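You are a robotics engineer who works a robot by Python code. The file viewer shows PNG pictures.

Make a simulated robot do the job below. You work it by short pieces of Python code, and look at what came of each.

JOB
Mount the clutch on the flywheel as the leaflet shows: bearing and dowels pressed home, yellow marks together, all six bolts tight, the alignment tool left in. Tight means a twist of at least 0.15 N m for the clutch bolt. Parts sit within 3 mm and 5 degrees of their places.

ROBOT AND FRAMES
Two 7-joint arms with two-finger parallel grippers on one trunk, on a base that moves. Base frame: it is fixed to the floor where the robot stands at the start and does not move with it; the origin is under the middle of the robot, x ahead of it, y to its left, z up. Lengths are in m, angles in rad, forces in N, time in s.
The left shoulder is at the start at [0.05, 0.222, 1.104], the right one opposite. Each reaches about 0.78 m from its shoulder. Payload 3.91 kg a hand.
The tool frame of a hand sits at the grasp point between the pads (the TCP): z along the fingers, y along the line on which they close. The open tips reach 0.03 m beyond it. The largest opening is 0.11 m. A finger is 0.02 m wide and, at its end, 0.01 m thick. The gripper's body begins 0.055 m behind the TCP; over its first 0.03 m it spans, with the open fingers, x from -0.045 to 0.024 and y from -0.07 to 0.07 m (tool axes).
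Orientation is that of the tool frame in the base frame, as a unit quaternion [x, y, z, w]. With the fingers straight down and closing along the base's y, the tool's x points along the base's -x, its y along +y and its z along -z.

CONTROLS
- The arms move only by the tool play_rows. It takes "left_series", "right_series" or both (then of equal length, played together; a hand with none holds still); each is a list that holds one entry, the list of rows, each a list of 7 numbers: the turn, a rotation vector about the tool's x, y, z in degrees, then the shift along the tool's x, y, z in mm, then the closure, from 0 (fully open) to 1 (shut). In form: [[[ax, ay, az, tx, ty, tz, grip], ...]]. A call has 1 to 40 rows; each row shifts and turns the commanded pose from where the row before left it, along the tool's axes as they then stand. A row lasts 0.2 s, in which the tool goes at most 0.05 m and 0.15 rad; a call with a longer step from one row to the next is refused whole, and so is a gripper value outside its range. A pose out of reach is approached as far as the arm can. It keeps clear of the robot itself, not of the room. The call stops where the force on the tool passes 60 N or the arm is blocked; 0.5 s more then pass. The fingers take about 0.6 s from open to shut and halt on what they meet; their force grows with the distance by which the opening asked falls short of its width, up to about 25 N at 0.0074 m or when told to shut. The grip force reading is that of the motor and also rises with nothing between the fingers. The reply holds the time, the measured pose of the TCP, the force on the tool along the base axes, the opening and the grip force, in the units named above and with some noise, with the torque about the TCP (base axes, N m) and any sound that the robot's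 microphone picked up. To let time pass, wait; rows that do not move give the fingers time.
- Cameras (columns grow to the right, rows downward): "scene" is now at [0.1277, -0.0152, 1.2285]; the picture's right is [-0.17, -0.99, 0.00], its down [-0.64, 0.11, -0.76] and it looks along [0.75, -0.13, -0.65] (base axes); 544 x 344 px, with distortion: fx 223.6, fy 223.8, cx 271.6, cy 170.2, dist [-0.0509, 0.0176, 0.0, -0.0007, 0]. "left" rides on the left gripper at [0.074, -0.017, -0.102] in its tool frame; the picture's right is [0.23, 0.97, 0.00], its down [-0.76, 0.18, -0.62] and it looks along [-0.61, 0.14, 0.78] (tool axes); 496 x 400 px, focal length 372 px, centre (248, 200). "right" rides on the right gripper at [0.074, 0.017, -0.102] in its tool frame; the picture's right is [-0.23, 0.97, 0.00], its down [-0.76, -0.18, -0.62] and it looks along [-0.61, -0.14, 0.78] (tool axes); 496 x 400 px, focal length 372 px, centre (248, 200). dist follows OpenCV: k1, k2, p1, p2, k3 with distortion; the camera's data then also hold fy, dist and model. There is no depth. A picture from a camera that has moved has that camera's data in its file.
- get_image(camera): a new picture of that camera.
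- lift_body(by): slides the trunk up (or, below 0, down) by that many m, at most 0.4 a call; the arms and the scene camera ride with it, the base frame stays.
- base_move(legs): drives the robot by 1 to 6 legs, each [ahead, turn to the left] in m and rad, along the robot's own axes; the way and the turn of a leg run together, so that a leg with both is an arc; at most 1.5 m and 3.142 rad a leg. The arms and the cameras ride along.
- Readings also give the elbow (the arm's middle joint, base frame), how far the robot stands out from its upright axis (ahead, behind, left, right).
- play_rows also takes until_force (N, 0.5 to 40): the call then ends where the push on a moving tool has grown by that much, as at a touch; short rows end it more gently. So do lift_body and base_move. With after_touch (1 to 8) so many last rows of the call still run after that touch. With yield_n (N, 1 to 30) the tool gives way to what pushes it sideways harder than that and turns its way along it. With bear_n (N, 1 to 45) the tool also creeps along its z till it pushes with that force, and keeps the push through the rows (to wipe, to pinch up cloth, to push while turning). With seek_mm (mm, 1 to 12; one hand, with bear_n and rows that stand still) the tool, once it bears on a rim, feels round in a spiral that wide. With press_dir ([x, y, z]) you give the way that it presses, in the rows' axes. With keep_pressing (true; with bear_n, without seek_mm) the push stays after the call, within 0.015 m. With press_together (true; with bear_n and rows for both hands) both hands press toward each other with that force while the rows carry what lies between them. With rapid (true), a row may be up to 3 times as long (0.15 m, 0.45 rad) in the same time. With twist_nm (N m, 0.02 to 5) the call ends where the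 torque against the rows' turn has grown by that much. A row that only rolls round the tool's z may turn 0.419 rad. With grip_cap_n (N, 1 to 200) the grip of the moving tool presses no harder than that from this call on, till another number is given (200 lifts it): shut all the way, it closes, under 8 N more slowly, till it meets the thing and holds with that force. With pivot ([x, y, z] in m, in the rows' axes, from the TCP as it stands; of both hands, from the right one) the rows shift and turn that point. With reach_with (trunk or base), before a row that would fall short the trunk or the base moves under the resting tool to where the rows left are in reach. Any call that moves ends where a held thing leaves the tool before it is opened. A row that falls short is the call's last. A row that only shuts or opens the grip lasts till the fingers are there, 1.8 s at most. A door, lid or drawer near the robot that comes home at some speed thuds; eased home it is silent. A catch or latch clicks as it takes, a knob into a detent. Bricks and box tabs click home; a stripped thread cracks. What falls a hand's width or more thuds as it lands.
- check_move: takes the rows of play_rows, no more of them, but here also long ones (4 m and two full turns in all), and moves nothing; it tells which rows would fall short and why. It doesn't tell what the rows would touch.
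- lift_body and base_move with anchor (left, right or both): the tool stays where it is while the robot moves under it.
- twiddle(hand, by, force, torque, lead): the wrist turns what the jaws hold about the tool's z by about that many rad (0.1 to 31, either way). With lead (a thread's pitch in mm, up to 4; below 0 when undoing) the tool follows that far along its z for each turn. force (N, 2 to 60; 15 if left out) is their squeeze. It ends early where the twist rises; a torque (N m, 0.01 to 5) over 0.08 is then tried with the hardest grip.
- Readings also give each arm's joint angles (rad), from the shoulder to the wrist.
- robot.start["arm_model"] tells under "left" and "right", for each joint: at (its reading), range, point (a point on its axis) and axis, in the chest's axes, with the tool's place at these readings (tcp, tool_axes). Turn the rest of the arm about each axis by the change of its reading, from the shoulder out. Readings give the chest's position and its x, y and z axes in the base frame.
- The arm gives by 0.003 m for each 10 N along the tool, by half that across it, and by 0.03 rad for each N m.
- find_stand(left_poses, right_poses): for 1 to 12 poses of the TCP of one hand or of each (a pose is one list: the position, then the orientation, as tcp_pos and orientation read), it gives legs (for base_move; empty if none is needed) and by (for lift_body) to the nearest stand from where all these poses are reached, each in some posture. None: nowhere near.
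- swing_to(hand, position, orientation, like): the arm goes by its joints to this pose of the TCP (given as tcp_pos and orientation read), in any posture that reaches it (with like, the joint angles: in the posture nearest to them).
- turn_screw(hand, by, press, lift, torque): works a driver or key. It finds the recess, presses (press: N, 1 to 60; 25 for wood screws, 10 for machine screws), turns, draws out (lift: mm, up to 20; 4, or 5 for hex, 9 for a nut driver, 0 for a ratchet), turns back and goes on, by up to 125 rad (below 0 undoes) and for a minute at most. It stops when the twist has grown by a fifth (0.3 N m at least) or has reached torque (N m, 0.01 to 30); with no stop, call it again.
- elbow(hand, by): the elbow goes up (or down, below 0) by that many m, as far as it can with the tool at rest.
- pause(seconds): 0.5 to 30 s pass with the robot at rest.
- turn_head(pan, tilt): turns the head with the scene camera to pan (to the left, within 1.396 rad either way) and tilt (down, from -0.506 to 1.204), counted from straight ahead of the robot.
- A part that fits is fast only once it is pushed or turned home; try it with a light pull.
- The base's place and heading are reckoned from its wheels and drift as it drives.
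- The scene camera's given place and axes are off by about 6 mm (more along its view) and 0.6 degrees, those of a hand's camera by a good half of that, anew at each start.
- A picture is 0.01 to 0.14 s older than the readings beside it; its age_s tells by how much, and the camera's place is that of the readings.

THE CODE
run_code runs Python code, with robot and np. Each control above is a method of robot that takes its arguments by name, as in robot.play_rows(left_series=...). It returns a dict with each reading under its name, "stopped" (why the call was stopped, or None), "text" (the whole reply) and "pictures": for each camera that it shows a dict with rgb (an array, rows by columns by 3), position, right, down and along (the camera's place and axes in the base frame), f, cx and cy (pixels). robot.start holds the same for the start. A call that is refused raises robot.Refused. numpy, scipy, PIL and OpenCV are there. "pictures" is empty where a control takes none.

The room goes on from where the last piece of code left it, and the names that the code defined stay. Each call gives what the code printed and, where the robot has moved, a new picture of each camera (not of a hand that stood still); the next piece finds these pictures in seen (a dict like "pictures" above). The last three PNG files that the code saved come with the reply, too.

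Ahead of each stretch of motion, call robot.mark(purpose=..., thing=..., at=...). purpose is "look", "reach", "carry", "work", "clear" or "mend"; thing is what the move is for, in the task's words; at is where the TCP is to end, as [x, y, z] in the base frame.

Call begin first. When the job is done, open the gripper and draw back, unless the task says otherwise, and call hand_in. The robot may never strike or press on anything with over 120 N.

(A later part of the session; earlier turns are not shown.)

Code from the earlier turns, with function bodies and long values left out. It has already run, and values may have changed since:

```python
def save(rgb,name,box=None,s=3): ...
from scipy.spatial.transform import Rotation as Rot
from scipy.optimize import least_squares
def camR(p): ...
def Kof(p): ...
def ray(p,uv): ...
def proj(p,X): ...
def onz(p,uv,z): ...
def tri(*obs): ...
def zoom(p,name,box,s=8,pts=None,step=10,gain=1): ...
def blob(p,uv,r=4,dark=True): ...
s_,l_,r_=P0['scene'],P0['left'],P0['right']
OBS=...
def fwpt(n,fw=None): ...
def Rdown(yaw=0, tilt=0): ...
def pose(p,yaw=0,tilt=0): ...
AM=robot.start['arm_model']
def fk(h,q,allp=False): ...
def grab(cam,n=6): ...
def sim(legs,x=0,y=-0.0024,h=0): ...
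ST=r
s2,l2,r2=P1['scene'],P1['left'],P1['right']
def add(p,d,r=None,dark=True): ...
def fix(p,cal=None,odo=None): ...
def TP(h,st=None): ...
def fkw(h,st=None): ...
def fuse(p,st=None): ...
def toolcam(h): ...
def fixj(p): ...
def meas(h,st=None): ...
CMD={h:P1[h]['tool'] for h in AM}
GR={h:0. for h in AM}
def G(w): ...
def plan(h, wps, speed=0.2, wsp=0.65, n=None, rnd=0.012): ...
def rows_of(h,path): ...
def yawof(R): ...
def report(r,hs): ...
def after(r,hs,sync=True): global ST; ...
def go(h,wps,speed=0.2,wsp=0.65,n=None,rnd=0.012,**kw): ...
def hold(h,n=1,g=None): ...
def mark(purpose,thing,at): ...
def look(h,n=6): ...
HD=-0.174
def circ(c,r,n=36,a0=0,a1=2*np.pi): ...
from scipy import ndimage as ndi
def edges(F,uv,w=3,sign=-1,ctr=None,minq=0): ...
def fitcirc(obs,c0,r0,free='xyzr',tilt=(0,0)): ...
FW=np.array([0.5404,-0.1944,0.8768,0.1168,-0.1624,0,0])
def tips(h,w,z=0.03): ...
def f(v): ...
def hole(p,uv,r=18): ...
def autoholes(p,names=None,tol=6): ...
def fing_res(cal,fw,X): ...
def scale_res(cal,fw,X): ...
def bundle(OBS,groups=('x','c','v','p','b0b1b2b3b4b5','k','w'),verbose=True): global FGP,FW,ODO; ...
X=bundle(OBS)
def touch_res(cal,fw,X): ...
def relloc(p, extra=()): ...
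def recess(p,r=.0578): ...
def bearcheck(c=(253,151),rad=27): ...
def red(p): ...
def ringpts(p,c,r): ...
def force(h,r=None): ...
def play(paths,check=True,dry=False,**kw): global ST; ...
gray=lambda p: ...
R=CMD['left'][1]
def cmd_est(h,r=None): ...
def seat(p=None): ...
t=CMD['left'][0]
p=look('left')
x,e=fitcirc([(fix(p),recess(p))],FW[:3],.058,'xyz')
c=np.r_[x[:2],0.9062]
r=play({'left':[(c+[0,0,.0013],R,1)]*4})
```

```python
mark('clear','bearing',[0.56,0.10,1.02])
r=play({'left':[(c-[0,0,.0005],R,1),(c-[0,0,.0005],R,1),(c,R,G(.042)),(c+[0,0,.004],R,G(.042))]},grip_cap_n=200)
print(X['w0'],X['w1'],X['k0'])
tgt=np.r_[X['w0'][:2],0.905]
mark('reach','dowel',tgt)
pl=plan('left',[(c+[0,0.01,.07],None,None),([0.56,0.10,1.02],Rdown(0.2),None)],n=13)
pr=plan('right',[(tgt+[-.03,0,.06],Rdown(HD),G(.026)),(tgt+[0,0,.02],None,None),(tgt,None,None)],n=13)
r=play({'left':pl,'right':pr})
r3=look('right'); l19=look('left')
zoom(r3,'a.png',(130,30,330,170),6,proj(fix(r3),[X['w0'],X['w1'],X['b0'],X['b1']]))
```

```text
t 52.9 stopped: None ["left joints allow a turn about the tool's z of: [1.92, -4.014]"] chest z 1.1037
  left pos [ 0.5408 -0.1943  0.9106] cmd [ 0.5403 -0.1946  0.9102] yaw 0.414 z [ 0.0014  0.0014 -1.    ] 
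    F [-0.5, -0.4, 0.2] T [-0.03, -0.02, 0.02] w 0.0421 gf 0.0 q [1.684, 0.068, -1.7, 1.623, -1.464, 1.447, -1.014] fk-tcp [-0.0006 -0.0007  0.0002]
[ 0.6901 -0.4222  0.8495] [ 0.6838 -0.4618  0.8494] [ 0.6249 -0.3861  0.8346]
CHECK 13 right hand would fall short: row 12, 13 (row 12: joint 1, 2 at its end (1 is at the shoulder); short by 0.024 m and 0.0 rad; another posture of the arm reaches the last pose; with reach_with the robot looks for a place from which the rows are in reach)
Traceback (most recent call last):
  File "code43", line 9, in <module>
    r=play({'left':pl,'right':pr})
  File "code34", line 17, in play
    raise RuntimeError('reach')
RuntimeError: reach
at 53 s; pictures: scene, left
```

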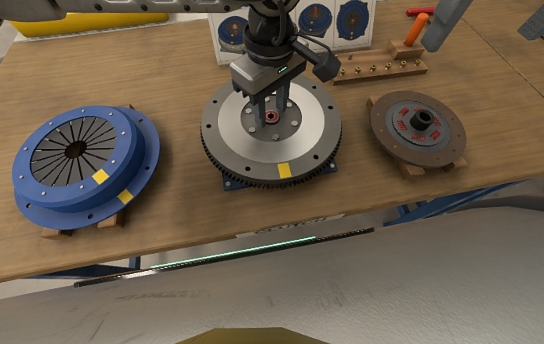

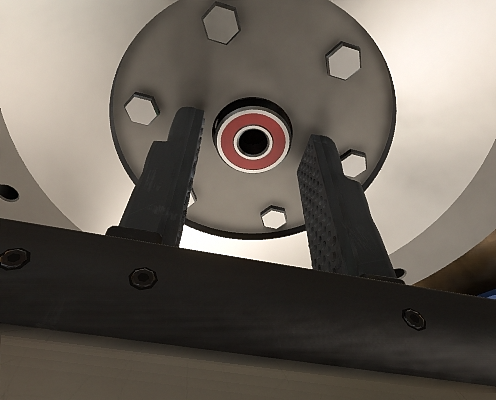

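```python
def chest(st=None):
    st=st or ST; return np.array(st['chest position']),np.array(st['chest axes']).T
def ik(h,t,R,q0,w=1e-3):
    cp,C=chest(); tc=C.T@(np.array(t)-cp); Rc=C.T@R.as_matrix(); rg=np.array(AM[h]['range']); q0=np.clip(q0,rg[:,0]+1e-3,rg[:,1]-1e-3)
    def f(q):
        a,B=fk(h,q); return np.r_[a-tc,0.3*Rot.from_matrix(Rc.T@B).as_rotvec(),w*(q-q0)]
    s=least_squares(f,q0,bounds=(rg[:,0],rg[:,1])); return s.x,np.linalg.norm(s.fun[:6])
def fkb(h,q):
    cp,C=chest(); a,B,P=fk(h,q,True); return cp+C@a,C@B,cp+P@C.T
rng=np.random.default_rng(0); rg=np.array(AM['right']['range']); qn=np.array(ST['right_joint angles'])
T1=np.array([0.62,-0.41,1.03]); sols=[]
for i in range(40):
    q,e=ik('right',T1,Rdown(HD),rng.uniform(rg[:,0],rg[:,1]))
    if e<1e-3:
        path=[fkb('right',qn+(q-qn)*s) for s in np.linspace(0,1,21)]; P=np.array([a for a,_,_ in path])
        print(q.round(2),'elbow',path[-1][2][3].round(2),'min',P.min(0).round(2),'max',P.max(0).round(2))
# leaflet plane
for uv in [(270.3,39),(394,39.7)]:
    o,d=ray(fixj(s_),uv); v=np.array([np.sin(.1626),np.cos(.1626),0]); v0=X['leaf']@v if uv[0]<300 else onz(fixj(s2),(370.5,45.5),.82)@v
    P=o+d*(v0-o@v)/(d@v); print(P,P@[np.cos(.1626),-np.sin(.1626),0],X['leaf']@[np.cos(.1626),-np.sin(.1626),0])
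```

```text
[ 2.43 -0.35  2.57  1.49 -2.48 -1.21 -0.54] elbow [ 0.4  -0.24  1.31] min [-0.09 -0.79  0.84] max [ 0.62 -0.39  1.5 ]
[ 2.39 -0.4   2.49  1.49 -2.4  -1.25 -0.59] elbow [ 0.41 -0.23  1.3 ] min [-0.07 -0.8   0.86] max [ 0.62 -0.39  1.5 ]
[-1.    2.38  1.1   1.49 -1.17  1.55 -2.51] elbow [ 0.35 -0.52  1.22] min [ 0.42 -0.41  1.03] max [ 0.62 -0.4   1.09]
[ 1.55  0.77 -1.15  1.49 -1.62  1.98 -2.44] elbow [ 0.38 -0.53  1.11] min [ 0.42 -0.51  1.  ] max [ 0.62 -0.4   1.09]
[-0.73  2.57  0.61  1.49 -0.84  1.3  -2.67] elbow [ 0.35 -0.48  1.28] min [ 0.42 -0.41  1.03] max [ 0.62 -0.4   1.09]
[ 1.51  0.76 -1.09  1.49  1.49 -2.01  0.7 ] elbow [ 0.38 -0.52  1.1 ] min [ 0.42 -0.61  1.02] max [ 0.7  -0.35  1.31]
[-0.73  2.56  0.62  1.49  2.3  -1.31  0.47] elbow [ 0.35 -0.48  1.28] min [ 0.42 -0.45  1.03] max [ 0.74 -0.25  1.25]
[ 2.4  -0.39  2.51  1.49  0.72  1.24  2.56] elbow [ 0.41 -0.23  1.3 ] min [ 0.01 -0.6   0.91] max [ 0.62 -0.36  1.34]
[ 1.51  0.76 -1.09  1.49  1.49 -2.01  0.7 ] elbow [ 0.38 -0.52  1.1 ] min [ 0.42 -0.61  1.02] max [ 0.7  -0.35  1.31]
[ 2.39 -0.4   2.49  1.49  0.74  1.25  2.55] elbow [ 0.41 -0.23  1.3 ] min [ 0.01 -0.6   0.91] max [ 0.62 -0.36  1.34]
[ 1.51  0.76 -1.09  1.49  1.49 -2.01  0.7 ] elbow [ 0.38 -0.52  1.1 ] min [ 0.42 -0.61  1.02] max [ 0.7  -0.35  1.31]
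[ 1.51  0.76 -1.09  1.49  1.49 -2.01  0.7 ] elbow [ 0.38 -0.52  1.1 ] min [ 0.42 -0.61  1.02] max [ 0.7  -0.35  1.31]
[-1.15  2.34  1.33  1.49  1.85 -1.66  0.67] elbow [ 0.36 -0.53  1.19] min [ 0.42 -0.44  1.03] max [ 0.74 -0.24  1.29]
[ 2.43 -0.35  2.57  1.49  0.66  1.21  2.6 ] elbow [ 0.4  -0.24  1.31] min [-0.  -0.6  0.9] max [ 0.62 -0.36  1.34]
[ 2.43 -0.35  2.57  1.49  0.66  1.21  2.6 ] elbow [ 0.4  -0.24  1.31] min [-0.  -0.6  0.9] max [ 0.62 -0.36  1.34]
[ 1.85  0.81 -1.6   1.49  1.75 -1.75  0.69] elbow [ 0.36 -0.53  1.16] min [ 0.42 -0.56  1.02] max [ 0.72 -0.35  1.28]
[ 1.69  0.8  -1.36  1.49  1.63 -1.87  0.7 ] elbow [ 0.37 -0.53  1.13] min [ 0.42 -0.59  1.02] max [ 0.71 -0.35  1.3 ]
[ 2.43 -0.35  2.57  1.49  0.66  1.21  2.6 ] elbow [ 0.4  -0.24  1.31] min [-0.  -0.6  0.9] max [ 0.62 -0.36  1.34]
[ 0.874  -0.1539  1.0949] 0.887408743356369 0.805331365010282
[ 0.8798 -0.5852  1.0807] 0.9629478366298138 0.805331365010282
at 53 s; pictures: none, as the robot has not moved
```

```python
T1=np.array([0.67,-0.42,1.0])
for seed in ([2.0,0.5,-1.9,1.2,-1.3,1.5,-2.5],[1.8,0.6,-1.6,1.2,-1.4,1.7,-2.5]):
    qg,e=ik('right',T1,Rdown(HD),np.array(seed)); print(qg,e)
    for s in np.linspace(0,1,11):
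        a,B_,P=fkb('right',qn+(qg-qn)*s); print(round(s,1),a.round(3),B_[:,2].round(2),'elbow',P[3].round(2))
```

```text
[ 1.9469  0.6558 -1.9303  1.2341 -1.2518  1.5559 -2.619 ] 7.947936743914111e-07
0.0 [ 0.418 -0.395  1.09 ] [ 0.  0. -1.] elbow [ 0.18 -0.56  1.25]
0.1 [ 0.428 -0.437  1.088] [ 0.08  0.15 -0.99] elbow [ 0.15 -0.57  1.21]
0.2 [ 0.44  -0.469  1.073] [ 0.14  0.29 -0.95] elbow [ 0.14 -0.58  1.17]
0.3 [ 0.458 -0.487  1.049] [ 0.18  0.41 -0.89] elbow [ 0.15 -0.59  1.13]
0.4 [ 0.484 -0.487  1.021] [ 0.18  0.51 -0.84] elbow [ 0.17 -0.59  1.09]
0.5 [ 0.517 -0.473  0.995] [ 0.15  0.57 -0.81] elbow [ 0.21 -0.59  1.07]
0.6 [ 0.552 -0.448  0.975] [ 0.09  0.59 -0.81] elbow [ 0.26 -0.58  1.06]
0.7 [ 0.585 -0.422  0.963] [ 0.02  0.54 -0.84] elbow [ 0.3  -0.57  1.07]
0.8 [ 0.616 -0.404  0.96 ] [-0.03  0.42 -0.9 ] elbow [ 0.34 -0.55  1.1 ]
0.9 [ 0.644 -0.402  0.97 ] [-0.04  0.24 -0.97] elbow [ 0.37 -0.53  1.14]
1.0 [ 0.67 -0.42  1.  ] [-0. -0. -1.] elbow [ 0.39 -0.5   1.19]
[ 1.779   0.6839 -1.6311  1.2342 -1.4419  1.6914 -2.5881] 5.674215209344402e-07
0.0 [ 0.418 -0.395  1.09 ] [ 0.  0. -1.] elbow [ 0.18 -0.56  1.25]
0.1 [ 0.429 -0.439  1.091] [ 0.08  0.12 -0.99] elbow [ 0.15 -0.57  1.21]
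0.2 [ 0.44  -0.475  1.079] [ 0.15  0.23 -0.96] elbow [ 0.14 -0.58  1.17]
0.3 [ 0.455 -0.498  1.057] [ 0.19  0.34 -0.92] elbow [ 0.15 -0.59  1.13]
0.4 [ 0.479 -0.506  1.029] [ 0.2   0.42 -0.88] elbow [ 0.17 -0.59  1.1 ]
0.5 [ 0.51  -0.499  1.003] [ 0.17  0.48 -0.86] elbow [ 0.2  -0.59  1.07]
0.6 [ 0.545 -0.48   0.982] [ 0.12  0.5  -0.86] elbow [ 0.25 -0.59  1.06]
0.7 [ 0.58  -0.456  0.969] [ 0.06  0.47 -0.88] elbow [ 0.29 -0.57  1.06]
0.8 [ 0.613 -0.433  0.966] [ 0.01  0.37 -0.93] elbow [ 0.33 -0.56  1.08]
0.9 [ 0.643 -0.42   0.975] [-0.01  0.22 -0.98] elbow [ 0.37 -0.54  1.11]
1.0 [ 0.67 -0.42  1.  ] [-0.  0. -1.] elbow [ 0.4  -0.51  1.15]
at 53 s; pictures: none, as the robot has not moved
```

```python
mark('clear','bearing',[0.56,0.12,1.02])
pl=plan('left',[(c+[0,0.01,.07],None,None),([0.56,0.12,1.02],Rdown(0.2),None)])
r=play({'left':pl,'right':hold('right',len(pl),G(.026))})
tgt=np.r_[X['w0'][:2],0.905]
mark('reach','dowel',tgt)
r=robot.swing_to(hand='right',position=T1.tolist(),orientation=Rdown(HD).as_quat().tolist(),like=[1.947,0.656,-1.93,1.234,-1.252,1.556,-2.619])
after(r,['right']); CMD['right']=(T1,Rdown(HD))
r3=look('right'); l19=look('left')
r=go('right',[(tgt+[0,0,.03],None,None),(tgt,None,None)],speed=.15)
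r4=look('right')
zoom(r4,'a.png',(130,0,330,170),6,proj(fix(r4),[X['w0'],X['w1'],X['b0'],X['b1']]))
save(r3['rgb'][::-1,::-1],'b.png',(0,90,496,400),3)
```

```text
t 55.4 stopped: None ["left joints allow a turn about the tool's z of: [1.222, -4.712]", "right joints allow a turn about the tool's z of: [5.585, -0.698]"] chest z 1.1037
  left pos [0.5595 0.1206 1.0204] cmd [0.56 0.12 1.02] yaw 0.204 z [-0.0044  0.0017 -1.    ] 
    F [-0.8, 1.0, 0.6] T [0.0, 0.01, -0.03] w 0.0421 gf 0.0 q [1.869, 1.147, -1.511, 2.161, -1.276, 1.778, -1.714] fk-tcp [ 0.0009  0.0002 -0.0008]
  right pos [ 0.4187 -0.3949  1.0892] cmd [ 0.4183 -0.3946  1.0905] yaw -0.176 z [ 0.0007  0.0015 -1.    ] 
    F [-0.3, 0.1, 1.0] T [0.04, 0.01, -0.03] w 0.0254 gf 0.0 q [-0.108, 2.059, 0.597, 2.194, -0.906, 1.627, -2.32] fk-tcp [-0.0007 -0.0006 -0.0002]
t 59.9 stopped: None [] chest z 1.1036
  right pos [ 0.6702 -0.4214  1.0003] cmd [ 0.6702 -0.4214  1.0003] yaw -0.176 z [-0.0023  0.0024 -1.    ] 
    F [-1.7, -0.2, -0.5] T [0.0, 0.05, -0.03] w 0.0254 gf 0.0 q [1.92, 0.66, -1.883, 1.223, -1.279, 1.581, -2.618] fk-tcp [0.0008 0.0007 0.0002]
t 61.4 stopped: None ["right joints allow a turn about the tool's z of: [5.76, -0.349]"] chest z 1.1036
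  right pos [ 0.6899 -0.4224  0.9046] cmd [ 0.6901 -0.4222  0.905 ] yaw -0.176 z [ 0.0027  0.0004 -1.    ] 
    F [0.8, -1.4, 0.0] T [0.0, 0.01, 0.01] w 0.0254 gf 0.1 q [1.73, 0.616, -1.902, 1.152, -1.353, 1.405, -2.644] fk-tcp [0.0006 0.0012 0.0012]
at 61 s; pictures: scene, right, left, a.png, b.png
```

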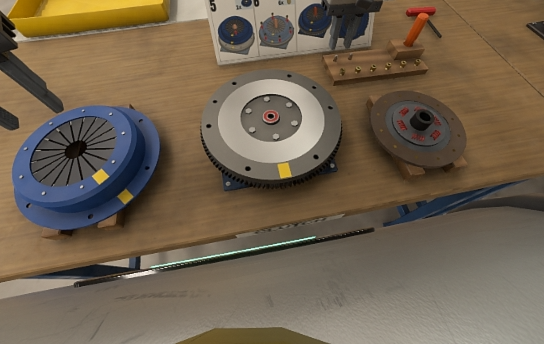

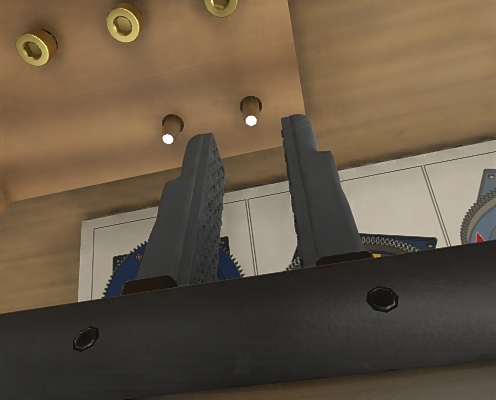

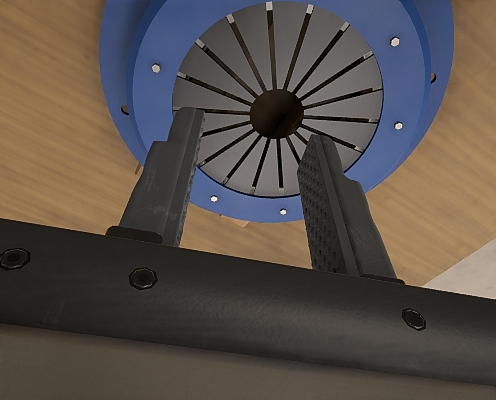

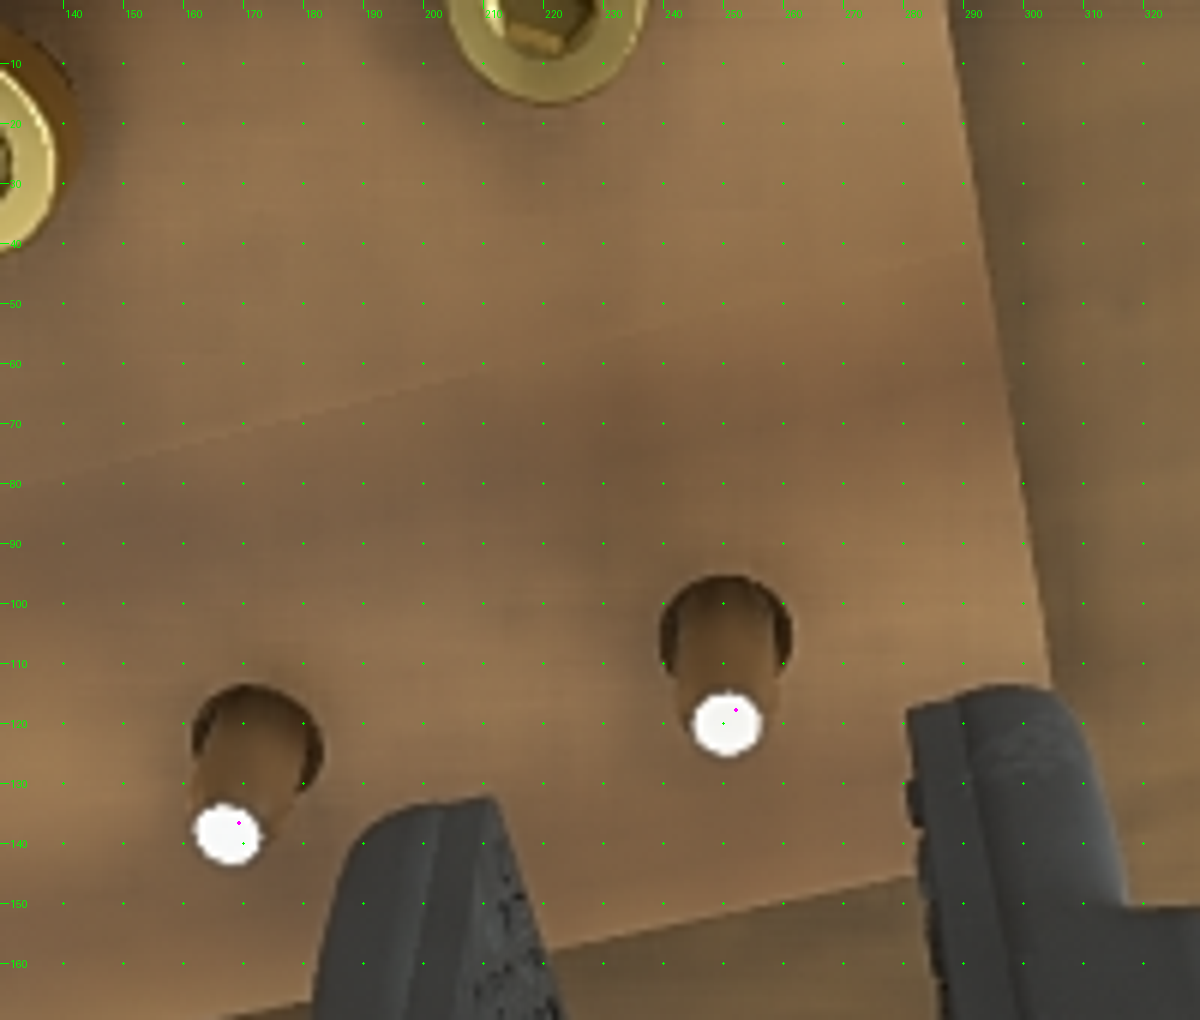

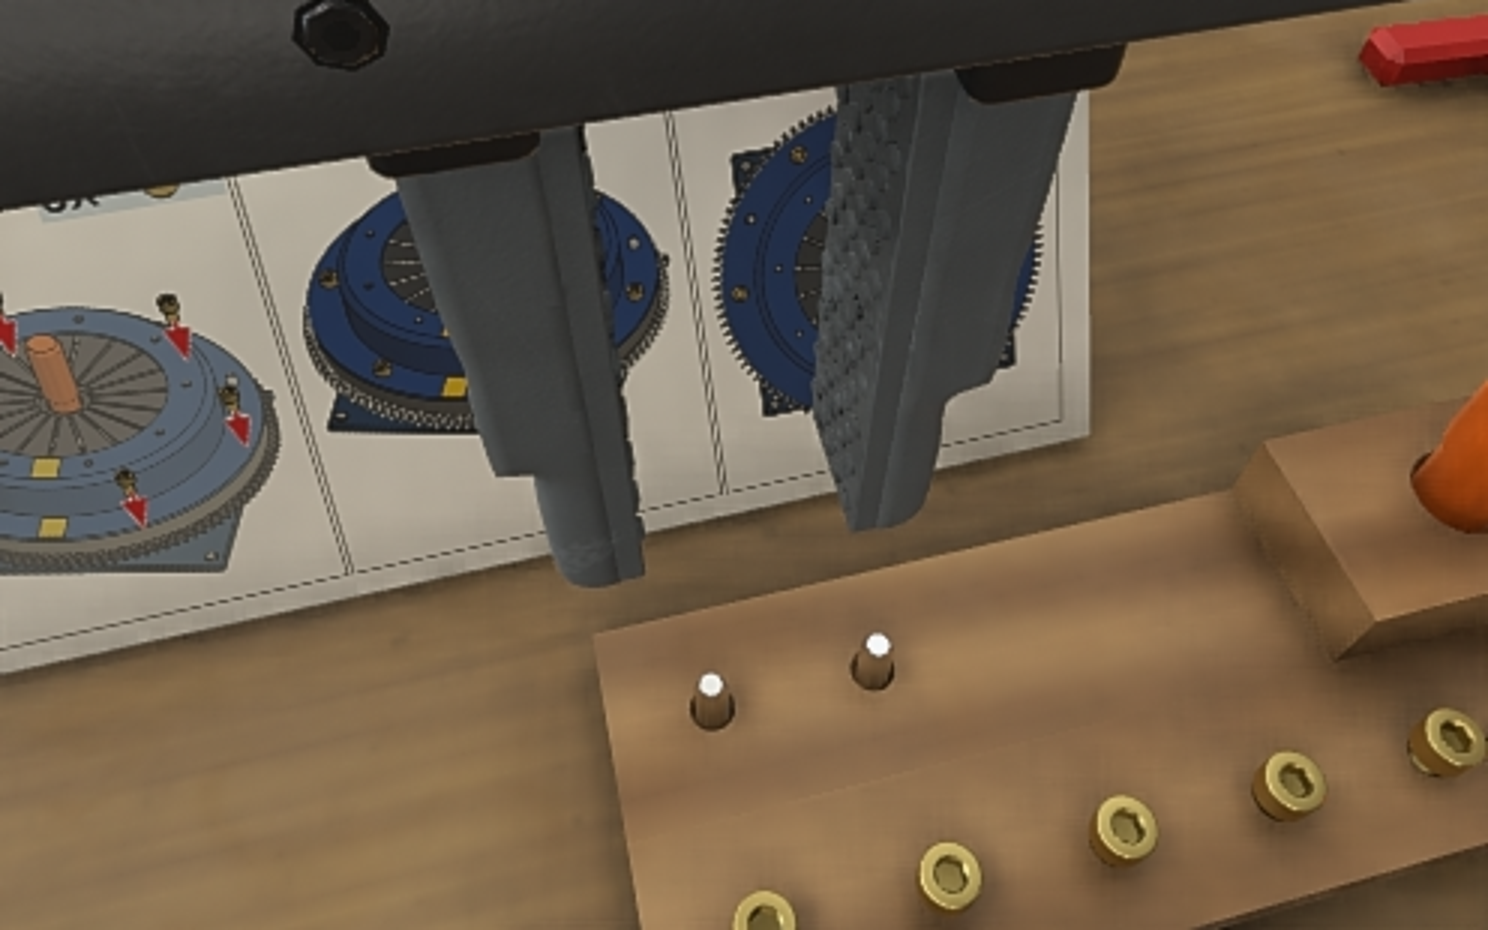

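```python
def bright(p,uv,r=12,thr=None):
    g=np.asarray(p['rgb'],float).min(2); u,v=int(round(uv[0])),int(round(uv[1])); x0,y0=max(u-r,0),max(v-r,0); w=g[y0:v+r+1,x0:u+r+1]
    hi=w.max(); lo=np.median(w); W=np.clip((w-lo)/(hi-lo)*2-.5,0,1); c=ndi.center_of_mass(W); return np.array([c[1]+x0,c[0]+y0])
def boltc(p,P):
    q=fix(p); a=np.asarray(p['rgb'],float); F=a[...,1]-0.8*a[...,0]; P=np.array(P)
    for w in (4,2.5):
        E=edges(F,proj(q,circ(P,.0063,40)),w,-1); x,e=fitcirc([(q,E)],P,.0063,'xyr'); P=x[:3]
    return proj(q,P),x[3],e
for p in (r3,r4):
    for n in ('w0','w1'):
        uv=proj(fix(p),X[n]); q=bright(p,uv); OBS.append((p,n,q)); print(n,q,q-uv)
for p,ns in ((r3,['b0','b1','b2','b3']),(r4,['b1','b2'])):
    for n in ns:
        uv,rad,e=boltc(p,X[n]); print(n,uv,uv-proj(fix(p),X[n]),rad,e); OBS.append((p,n,uv))
for n in ('v3','v5','v6','v8','v9','v4','v1'):
    uv=proj(fix(l19),X[n]); print(n,uv)
for uv in [(156,68),(395,42),(398,126),(283,212),(213,199)]:
    q=bright(l19,uv,6); d={m:np.linalg.norm(proj(fix(l19),X[m])-q) for m in X if m[0]=='v'}; m=min(d,key=d.get); print(m,q,d[m]); OBS.append((l19,m,q))
X=bundle(OBS)
for k in ['w0','w1','b0','b5','k0','hub']: print(k,X[k])
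print(r4['jit'],r4['tool'][0],CMD['right'][0])
for n in ('w0','w1'): print(onz(fix(r4),[o[2] for o in OBS if o[0] is r4 and o[1]==n][0],X[n][2]))
print(onz(fix(r4),(250.5,105.7),X['k0'][2]),onz(fix(r4),(172.4,123.6),X['k0'][2]))
```

```text
w0 [258.4692  81.2171] [-1.0089  0.7046]
w1 [202.7372  94.5509] [-1.2345  0.5789]
w0 [250.7123 120.2584] [-1.4795  2.3804]
w1 [167.4737 138.6269] [-1.9347  1.9561]
b0 [240.587    1.1315] [-1.3531  0.8645] 0.006313055937041556 0.062
b1 [178.6959  17.7957] [-1.3714  0.7034] 0.006332997794142279 0.122
b2 [119.9425  33.9399] [-1.5688  0.9281] 0.006293306295791147 0.129
b3 [63.9091 49.2267] [-1.6968  0.5843] 0.0062655035522366335 0.14
b1 [122.6208  25.1482] [-1.9914  2.482 ] 0.006315628912434018 0.104
b2 [32.2346 49.7906] [-2.5511  2.3787] 0.006343275240035896 0.114
v3 [156.4064  67.5421]
v5 [214.2142 197.9804]
v6 [283.2411 211.0985]
v8 [398.4366 124.8748]
v9 [395.1362  40.458 ]
v4 [163.146  147.3587]
v1 [216.8574  -8.1646]
v3 [155.0576  68.4049] 1.6012478972927227
v9 [394.579   42.0308] 1.6685925217119149
v8 [398.1025 126.0627] 1.2340349370231691
v6 [282.576  212.1281] 1.2257571145139083
v5 [213.4788 198.9359] 1.2058019070165682
cost 97.7728132625284 494 FW [ 0.5399 -0.1948  0.8788  0.117  -0.163   0.0011  0.0016] [0.0004 0.0002 0.0006 0.0001 0.0011 0.0012 0.0015] odo [-0.0027  0.0004 -0.0044] fg [0.0008 0.0098 0.0297] [0.0002 0.0001 0.0008]
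{'scene': array([ 0.0046,  0.0015, -0.0111, -0.0048,  0.0023,  0.0078]), 'left': array([-0.0009,  0.0001, -0.0044, -0.005 , -0.006 , -0.0056]), 'right': array([-0.002 , -0.0017,  0.0009, -0.0022,  0.005 , -0.0026])}
sd [0.0007 0.0008 0.0008 0.0016 0.0013 0.0012 0.0002 0.0005 0.0006 0.0015 0.0012 0.0009 0.0003 0.0005 0.0006 0.0016 0.0016 0.0012]
w0 [ 0.6903 -0.4226  0.8501]
w1 [ 0.6838 -0.4622  0.85  ]
b0 [ 0.6408 -0.4143  0.8468]
b5 [ 0.6085 -0.6117  0.8467]
k0 [ 0.625  -0.3864  0.8351]
hub [ 0.438  -0.4717  0.8813]
[ 0.0003 -0.0005  0.0001  0.0003  0.0003 -0.0001] [ 0.6897 -0.4228  0.9047] [ 0.6901 -0.4222  0.905 ]
[ 0.6907 -0.4232  0.8501]
[ 0.6841 -0.4629  0.85  ]
[ 0.6905 -0.4231  0.8351] [ 0.684  -0.4628  0.8351]
at 61 s; pictures: none, as the robot has not moved
```

```python
R=Rdown(HD); tgt=np.array([0.6908,-0.4226,0.871])
mark('reach','dowel',tgt)
p=plan('right',[(tgt,R,G(.016))],speed=.07); p+=[(tgt,R,1.)]*3
r=play({'right':p},grip_cap_n=16)
r5=look('right')
mark('carry','dowel',np.r_[X['d0'][:2],0.94])
r=go('right',[(tgt+[0,0,.03],R,None)],speed=.06)
r6=look('right'); s6=grab('scene')
zoom(r5,'a.png',(190,90,310,200),8,gain=1.3); zoom(r6,'b.png',(190,90,310,200),8,proj(fix(toolcam('right')),[[.004,0,z] for z in np.arange(.02,.0551,.005)]),gain=1.3)
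```

```text
t 63.6 stopped: None ['left_mean force: [0.13, -0.17, 0.18]', 'right_mean force: [0.04, -0.15, 0.06]', "right joints allow a turn about the tool's z of: [5.76, -0.349]"] chest z 1.1036
  right pos [ 0.6913 -0.4225  0.8712] cmd [ 0.6908 -0.4226  0.871 ] yaw -0.177 z [ 0.0022  0.0007 -1.    ] 
    F [0.1, 0.1, -0.8] T [0.01, 0.0, -0.02] w 0.0067 gf 19.1 q [1.665, 0.606, -1.909, 1.131, -1.375, 1.346, -2.649] fk-tcp [-0.0003 -0.0003  0.0003]
t 64.8 stopped: None ["right joints allow a turn about the tool's z of: [5.76, -0.349]"] chest z 1.1036
  right pos [ 0.6904 -0.4222  0.9002] cmd [ 0.6908 -0.4226  0.901 ] yaw -0.177 z [ 0.0016  0.0019 -1.    ] 
    F [0.4, -0.3, 0.2] T [0.03, -0.03, 0.01] w 0.0067 gf 19.0 q [1.714, 0.616, -1.89, 1.145, -1.363, 1.405, -2.646] fk-tcp [ 0.     -0.0008  0.0009]
at 65 s; pictures: scene, right, a.png, b.png
```

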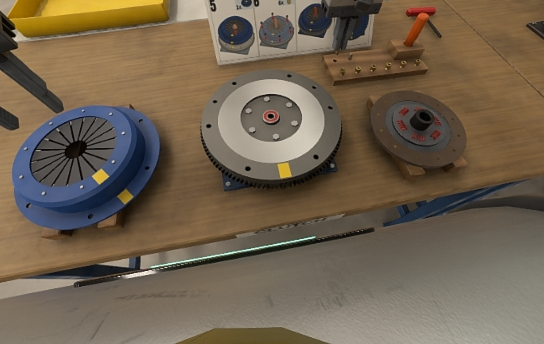

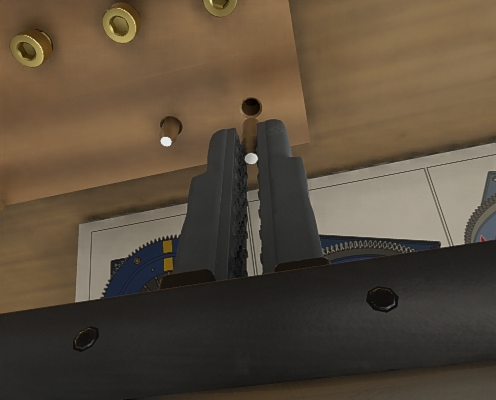

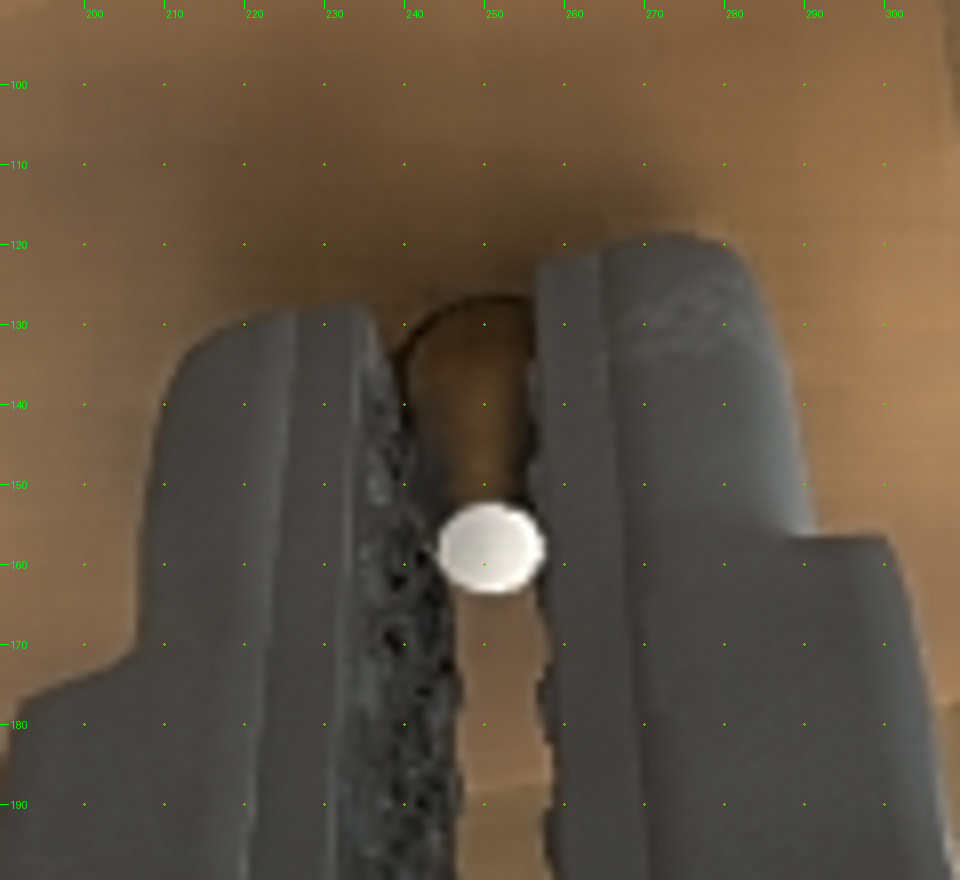

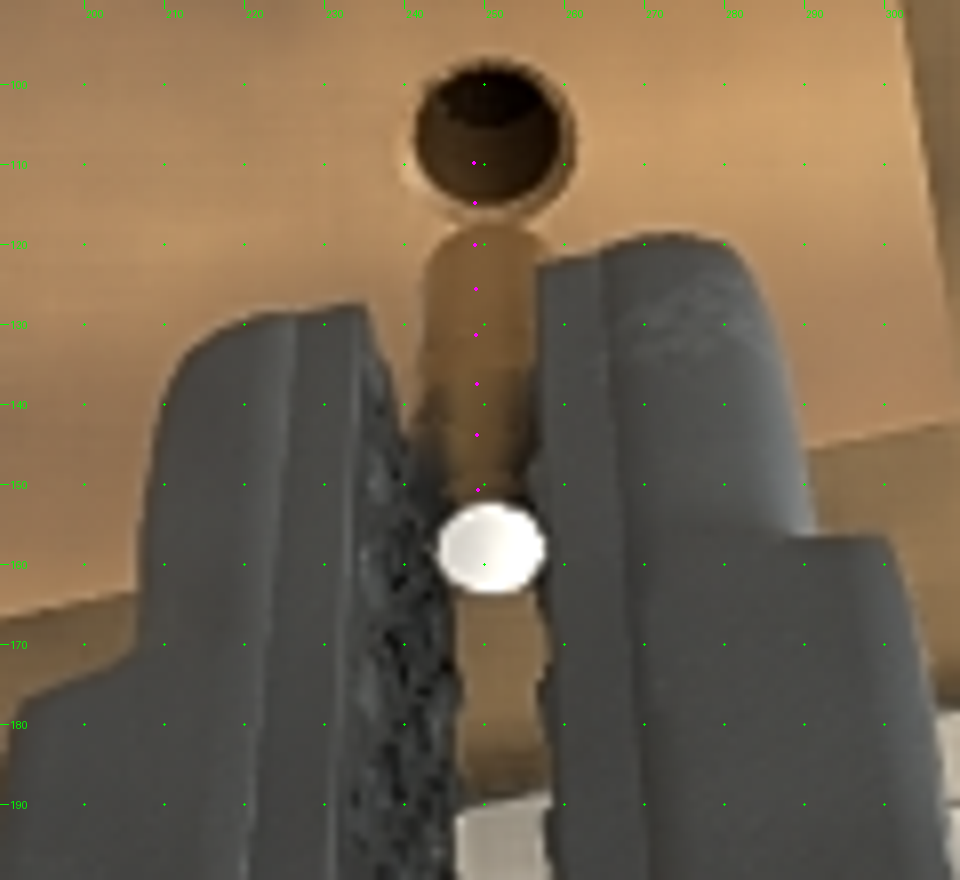

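```python
t=CMD['right'][0]; tgt=np.r_[X['d0'][:2],0.944]; R=Rdown(0.5)
mark('carry','dowel',tgt)
r=go('right',[(t+[-.005,.005,.06],None,None),(tgt+[0,-.01,.022],R,None),(tgt,None,None)],speed=.17)
r7=look('right'); autoholes(r7)
def intool(h,uv,z):
    return onz(fix(toolcam(h)),uv,z)
uv=bright(r7,(251,158),9); print(uv,intool('right',uv,.0212))
zoom(r7,'a.png',(190,80,310,190),8,proj(fix(r7),circ(X['d0'],.0048,16)),gain=1.3)
```

```text
t 67.8 stopped: None ["right joints allow a turn about the tool's z of: [5.934, -0.524]"] chest z 1.1036
  right pos [ 0.6126 -0.1036  0.9433] cmd [ 0.6139 -0.1043  0.944 ] yaw 0.499 z [ 0.0011  0.0015 -1.    ] 
    F [0.8, -0.4, 0.5] T [0.02, -0.04, 0.02] w 0.0067 gf 18.9 q [1.806, 0.101, -1.772, 1.459, -1.318, 1.424, -2.499] fk-tcp [-0.0001 -0.0005 -0.0013]
h2 [137.7 146.6] [ 1.1 -2. ]; 
[250.8771 158.1745] [-0.0001 -0.0003  0.0212]
at 68 s; pictures: scene, right, a.png
```

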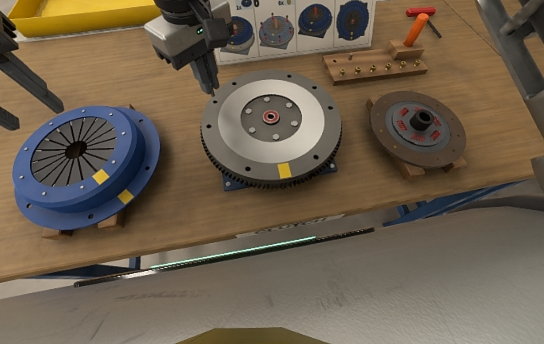

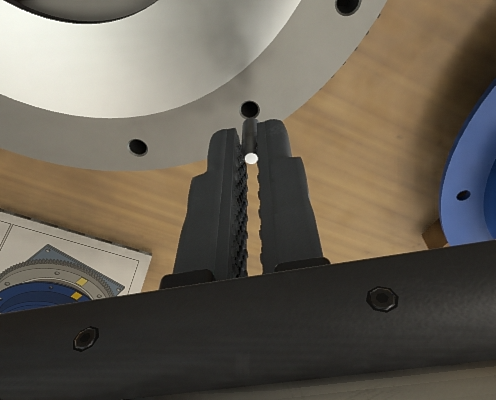

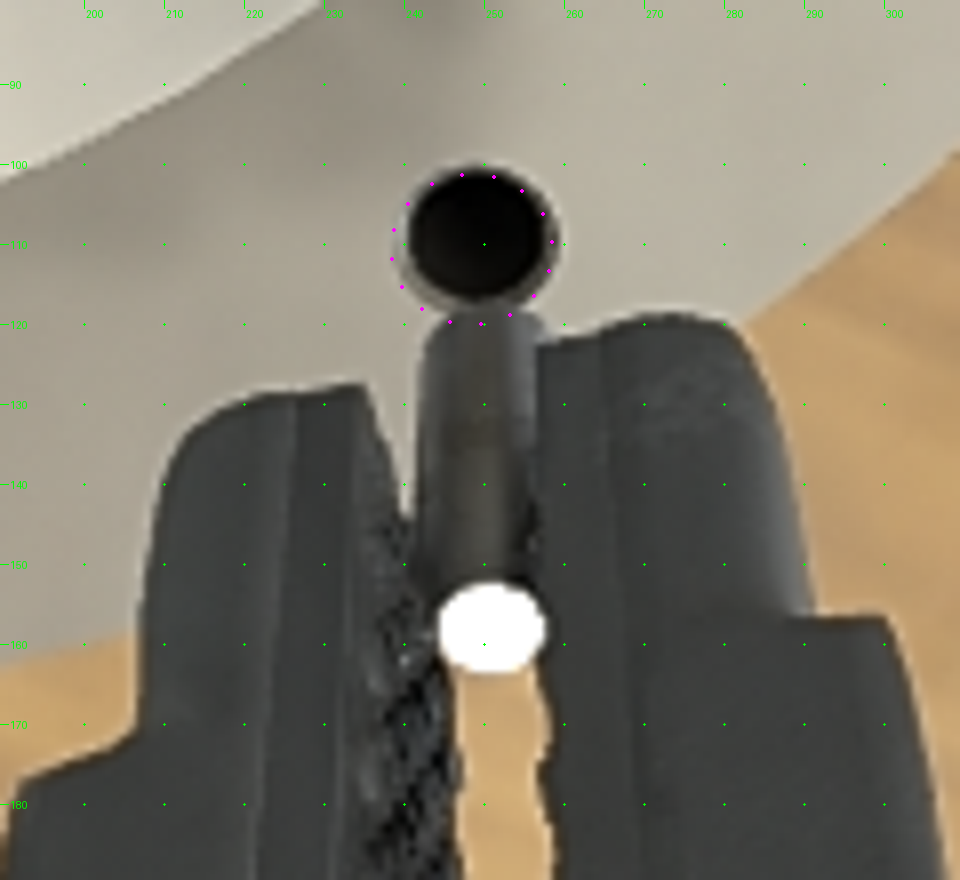

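```python
def offs(p,uv,z,tip):
    t,R=p['tool']; H=onz(fix(p),uv,z); d=H-(t+R.apply(tip)); print('hole',H,'offset',d); return np.r_[d[:2],0]
d=offs(r7,(249.3,109.6),.8788,[-.0001,-.0003,.05])
def down(h,a,z,step=.004,g=None,tail=2):
    R=CMD[h][1]; g=GR[h] if g is None else g; n=int(np.ceil((a[2]-z)/step))
    p=[(np.r_[a[:2],zz],R,g) for zz in np.linspace(a[2],z,n+1)]; return p+[p[-1]]*tail
a=CMD['right'][0]+d-[0,0,.004]
mark('work','dowel',np.r_[a[:2],.912])
r=play({'right':down('right',a,.906,.004)},until_force=4)
r8=look('right'); uv=bright(r8,(251,158),9); print(uv)
zoom(r8,'a.png',(190,80,310,190),8,proj(fix(r8),circ(X['d0'],.0048,16)),gain=1.3)
```

```text
hole [ 0.6132 -0.104   0.8788] offset [ 0.0004 -0.0002 -0.0146]
t 69.8 stopped: stopped in row 8 (right hand): the force on the tool changed by as much as was asked; the commanded pose now lies on the row's line, as far along as the tool got ["right joints allow a turn about the tool's z of: [5.934, -0.524]", "stopped in row 8 (right hand): the force on the tool changed by as much as was asked; the commanded pose now lies on the row's line, as far along as the tool got"] chest z 1.1037
  right pos [ 0.6135 -0.1038  0.9196] cmd [ 0.6143 -0.1045  0.9219] yaw 0.502 z [ 0.0009  0.0022 -1.    ] 
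    F [1.1, -0.4, -4.7] T [0.03, -0.02, 0.04] w 0.0067 gf 19.1 q [1.78, 0.094, -1.815, 1.464, -1.337, 1.372, -2.496] fk-tcp [-0.0017  0.0009 -0.0004]
[250.9499 158.2496]
at 70 s; pictures: scene, right, a.png
```

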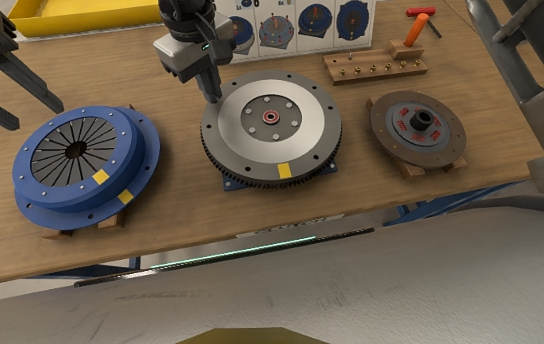

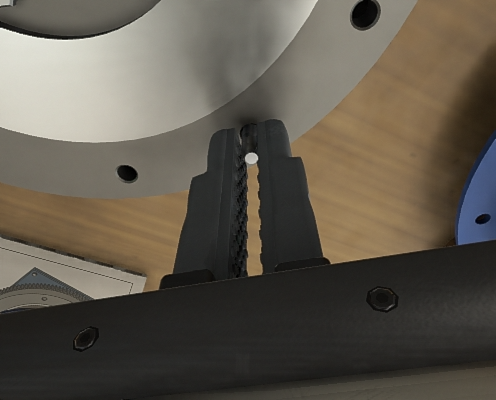

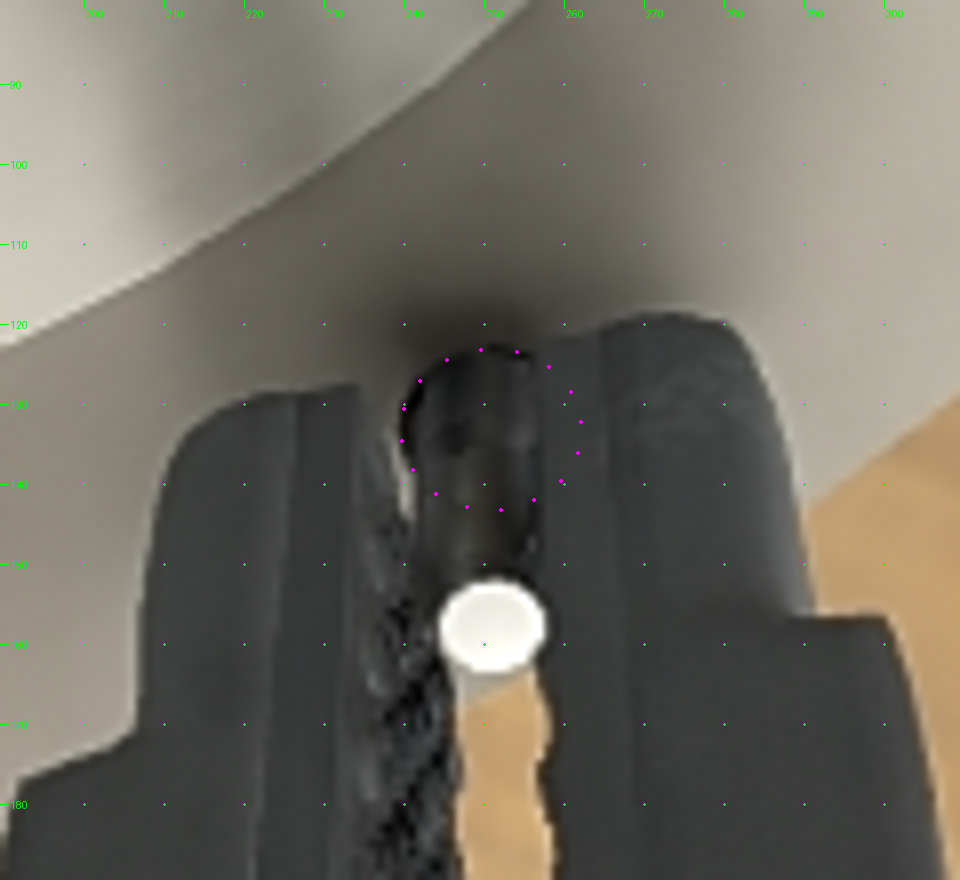

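```python
line=CMD['right'][0].copy(); R=CMD['right'][1]
r=play({'right':hold('right',7)},bear_n=25,grip_cap_n=200)
r9=look('right'); uv=bright(r9,(251,158),9); print(uv,r9['tool'][0])
```

```text
t 71.4 stopped: None ['left_mean force: [-0.01, -0.04, 0.08]', 'right_mean force: [-0.59, -0.74, 12.22]', "right joints allow a turn about the tool's z of: [5.934, -0.524]"] chest z 1.1049
  right pos [ 0.6159 -0.1043  0.9095] cmd [ 0.616  -0.1041  0.9034] yaw 0.497 z [ 0.0066  0.0032 -1.    ] 
    F [-1.6, -2.4, 24.2] T [-0.1, 0.13, -0.02] w 0.0067 gf 18.9 q [1.756, 0.089, -1.826, 1.454, -1.358, 1.356, -2.494] fk-tcp [0.0012 0.0004 0.0002]
[251.4907 165.9466] [ 0.6156 -0.104   0.91  ]
at 71 s; pictures: scene, right
```

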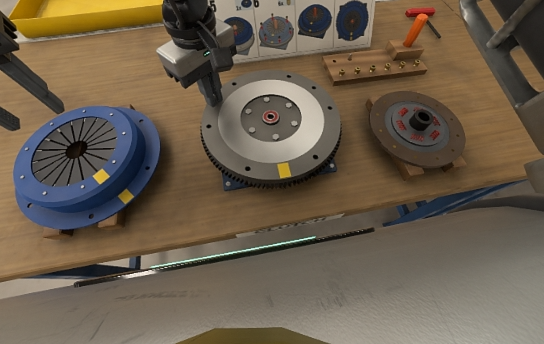

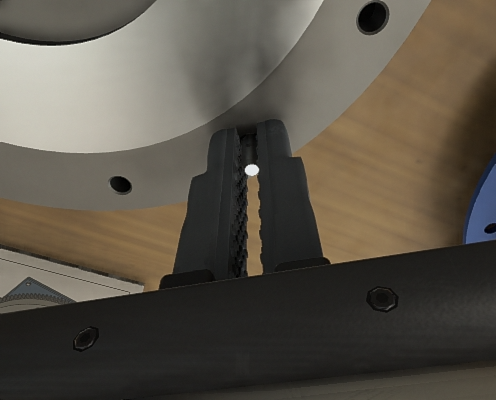

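```python
def dowel_h(p,n,uv0):
    uv=bright(p,uv0,10); uv=bright(p,uv,10); o,d=ray(fix(p),uv); s=(X[n][:2]-o[:2])@d[:2]/(d[:2]@d[:2]); P=o+s*d; print('top px',uv,'top',P,'hole',X[n]); return P
dowel_h(r8,'d0',(251,158)); dowel_h(r9,'d0',(251,170))
CMD['right']=(np.r_[line[:2],0.8985],R)
c=np.r_[line[:2],0.9095]
r=play({'right':[(c-[0,0,.003],R,1)]+[(c+[0,0,.002],R,1)]*4})
r10=look('right'); dowel_h(r10,'d0',(251,170))
```

```text
top px [250.9401 158.5468] top [ 0.614  -0.1044  0.8986] hole [ 0.6139 -0.1043  0.8788]
top px [251.3939 169.7663] top [ 0.614  -0.1045  0.8995] hole [ 0.6139 -0.1043  0.8788]
t 72.5 stopped: None ['left_mean force: [0.21, 0.37, 0.19]', 'right_mean force: [2.26, 1.04, 0.85]', "right joints allow a turn about the tool's z of: [5.934, -0.524]"] chest z 1.1045
  right pos [ 0.6152 -0.1043  0.9097] cmd [ 0.6143 -0.1045  0.9115] yaw 0.498 z [ 0.002   0.0027 -1.    ] 
    F [2.3, 1.6, -0.7] T [0.0, -0.09, 0.01] w 0.0067 gf 19.0 q [1.758, 0.091, -1.822, 1.457, -1.356, 1.36, -2.492] fk-tcp [-0.0007  0.0002  0.0008]
top px [251.3967 169.7226] top [ 0.6141 -0.105   0.899 ] hole [ 0.6139 -0.1043  0.8788]
at 73 s; pictures: scene
```

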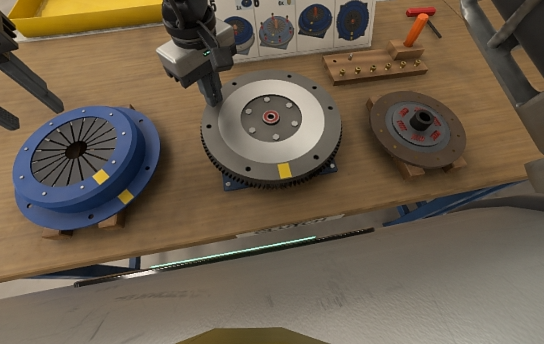

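```python
CMD['right']=(np.array([0.6147,-0.1045,0.9094]),R); c=CMD['right'][0].copy()
r=play({'right':[(c+[0,0,.002],R,1)]*3})
if force('right')[2]<-2:
    c=np.array([0.6142,-0.1045,0.9295])
    mark('work','dowel',c)
    t=CMD['right'][0]
    r=play({'right':[(t-[0,0,.001],R,G(.016)),(t,R,G(.016)),(c-[0,0,.008],R,G(.016)),(c+[0,0,.004],R,G(.016)),(c+[0,0,.006],R,G(.016)),(c+[0,0,.006],R,1),(c+[0,0,.004],R,1)]})
    r=play({'right':down('right',c+[0,0,.002],.895,.005)},until_force=36)
```

```text
t 73.2 stopped: None ['left_mean force: [-0.16, -0.46, -0.13]', 'right_mean force: [3.25, 1.55, -3.83]', "right joints allow a turn about the tool's z of: [5.934, -0.524]"] chest z 1.1045
  right pos [ 0.6151 -0.1043  0.9098] cmd [ 0.6147 -0.1045  0.9114] yaw 0.499 z [ 0.0021  0.0025 -1.    ] 
    F [2.7, 2.0, -2.9] T [0.09, -0.13, 0.02] w 0.0067 gf 19.3 q [1.759, 0.091, -1.822, 1.459, -1.356, 1.36, -2.492] fk-tcp [-0.0009  0.0004  0.0009]
t 75.3 stopped: None ["right joints allow a turn about the tool's z of: [5.934, -0.524]"] chest z 1.1045
  right pos [ 0.6133 -0.104   0.933 ] cmd [ 0.6142 -0.1045  0.9335] yaw 0.500 z [ 0.0034  0.0023 -1.    ] 
    F [-0.5, -0.2, 0.3] T [-0.03, 0.01, -0.02] w 0.0002 gf 19.3 q [1.794, 0.099, -1.791, 1.464, -1.328, 1.4, -2.496] fk-tcp [-0.0004 -0.0011 -0.0002]
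t 77.5 stopped: stopped in row 9 (right hand): the force on the tool changed by as much as was asked; the commanded pose now lies on the row's line, as far along as the tool got ["right joints allow a turn about the tool's z of: [5.934, -0.524]", 'heard: snap', "stopped in row 9 (right hand): the force on the tool changed by as much as was asked; the commanded pose now lies on the row's line, as far along as the tool got"] chest z 1.1042
  right pos [ 0.6153 -0.1042  0.9224] cmd [ 0.6142 -0.1045  0.9197] yaw 0.497 z [ 0.0028  0.002  -1.    ] 
    F [0.7, -0.7, 5.4] T [-0.03, 0.0, 0.0] w 0.0002 gf 20.3 q [1.772, 0.094, -1.798, 1.454, -1.347, 1.389, -2.494] fk-tcp [-0.0004 -0.0001  0.0006]
at 78 s; pictures: scene, right
```

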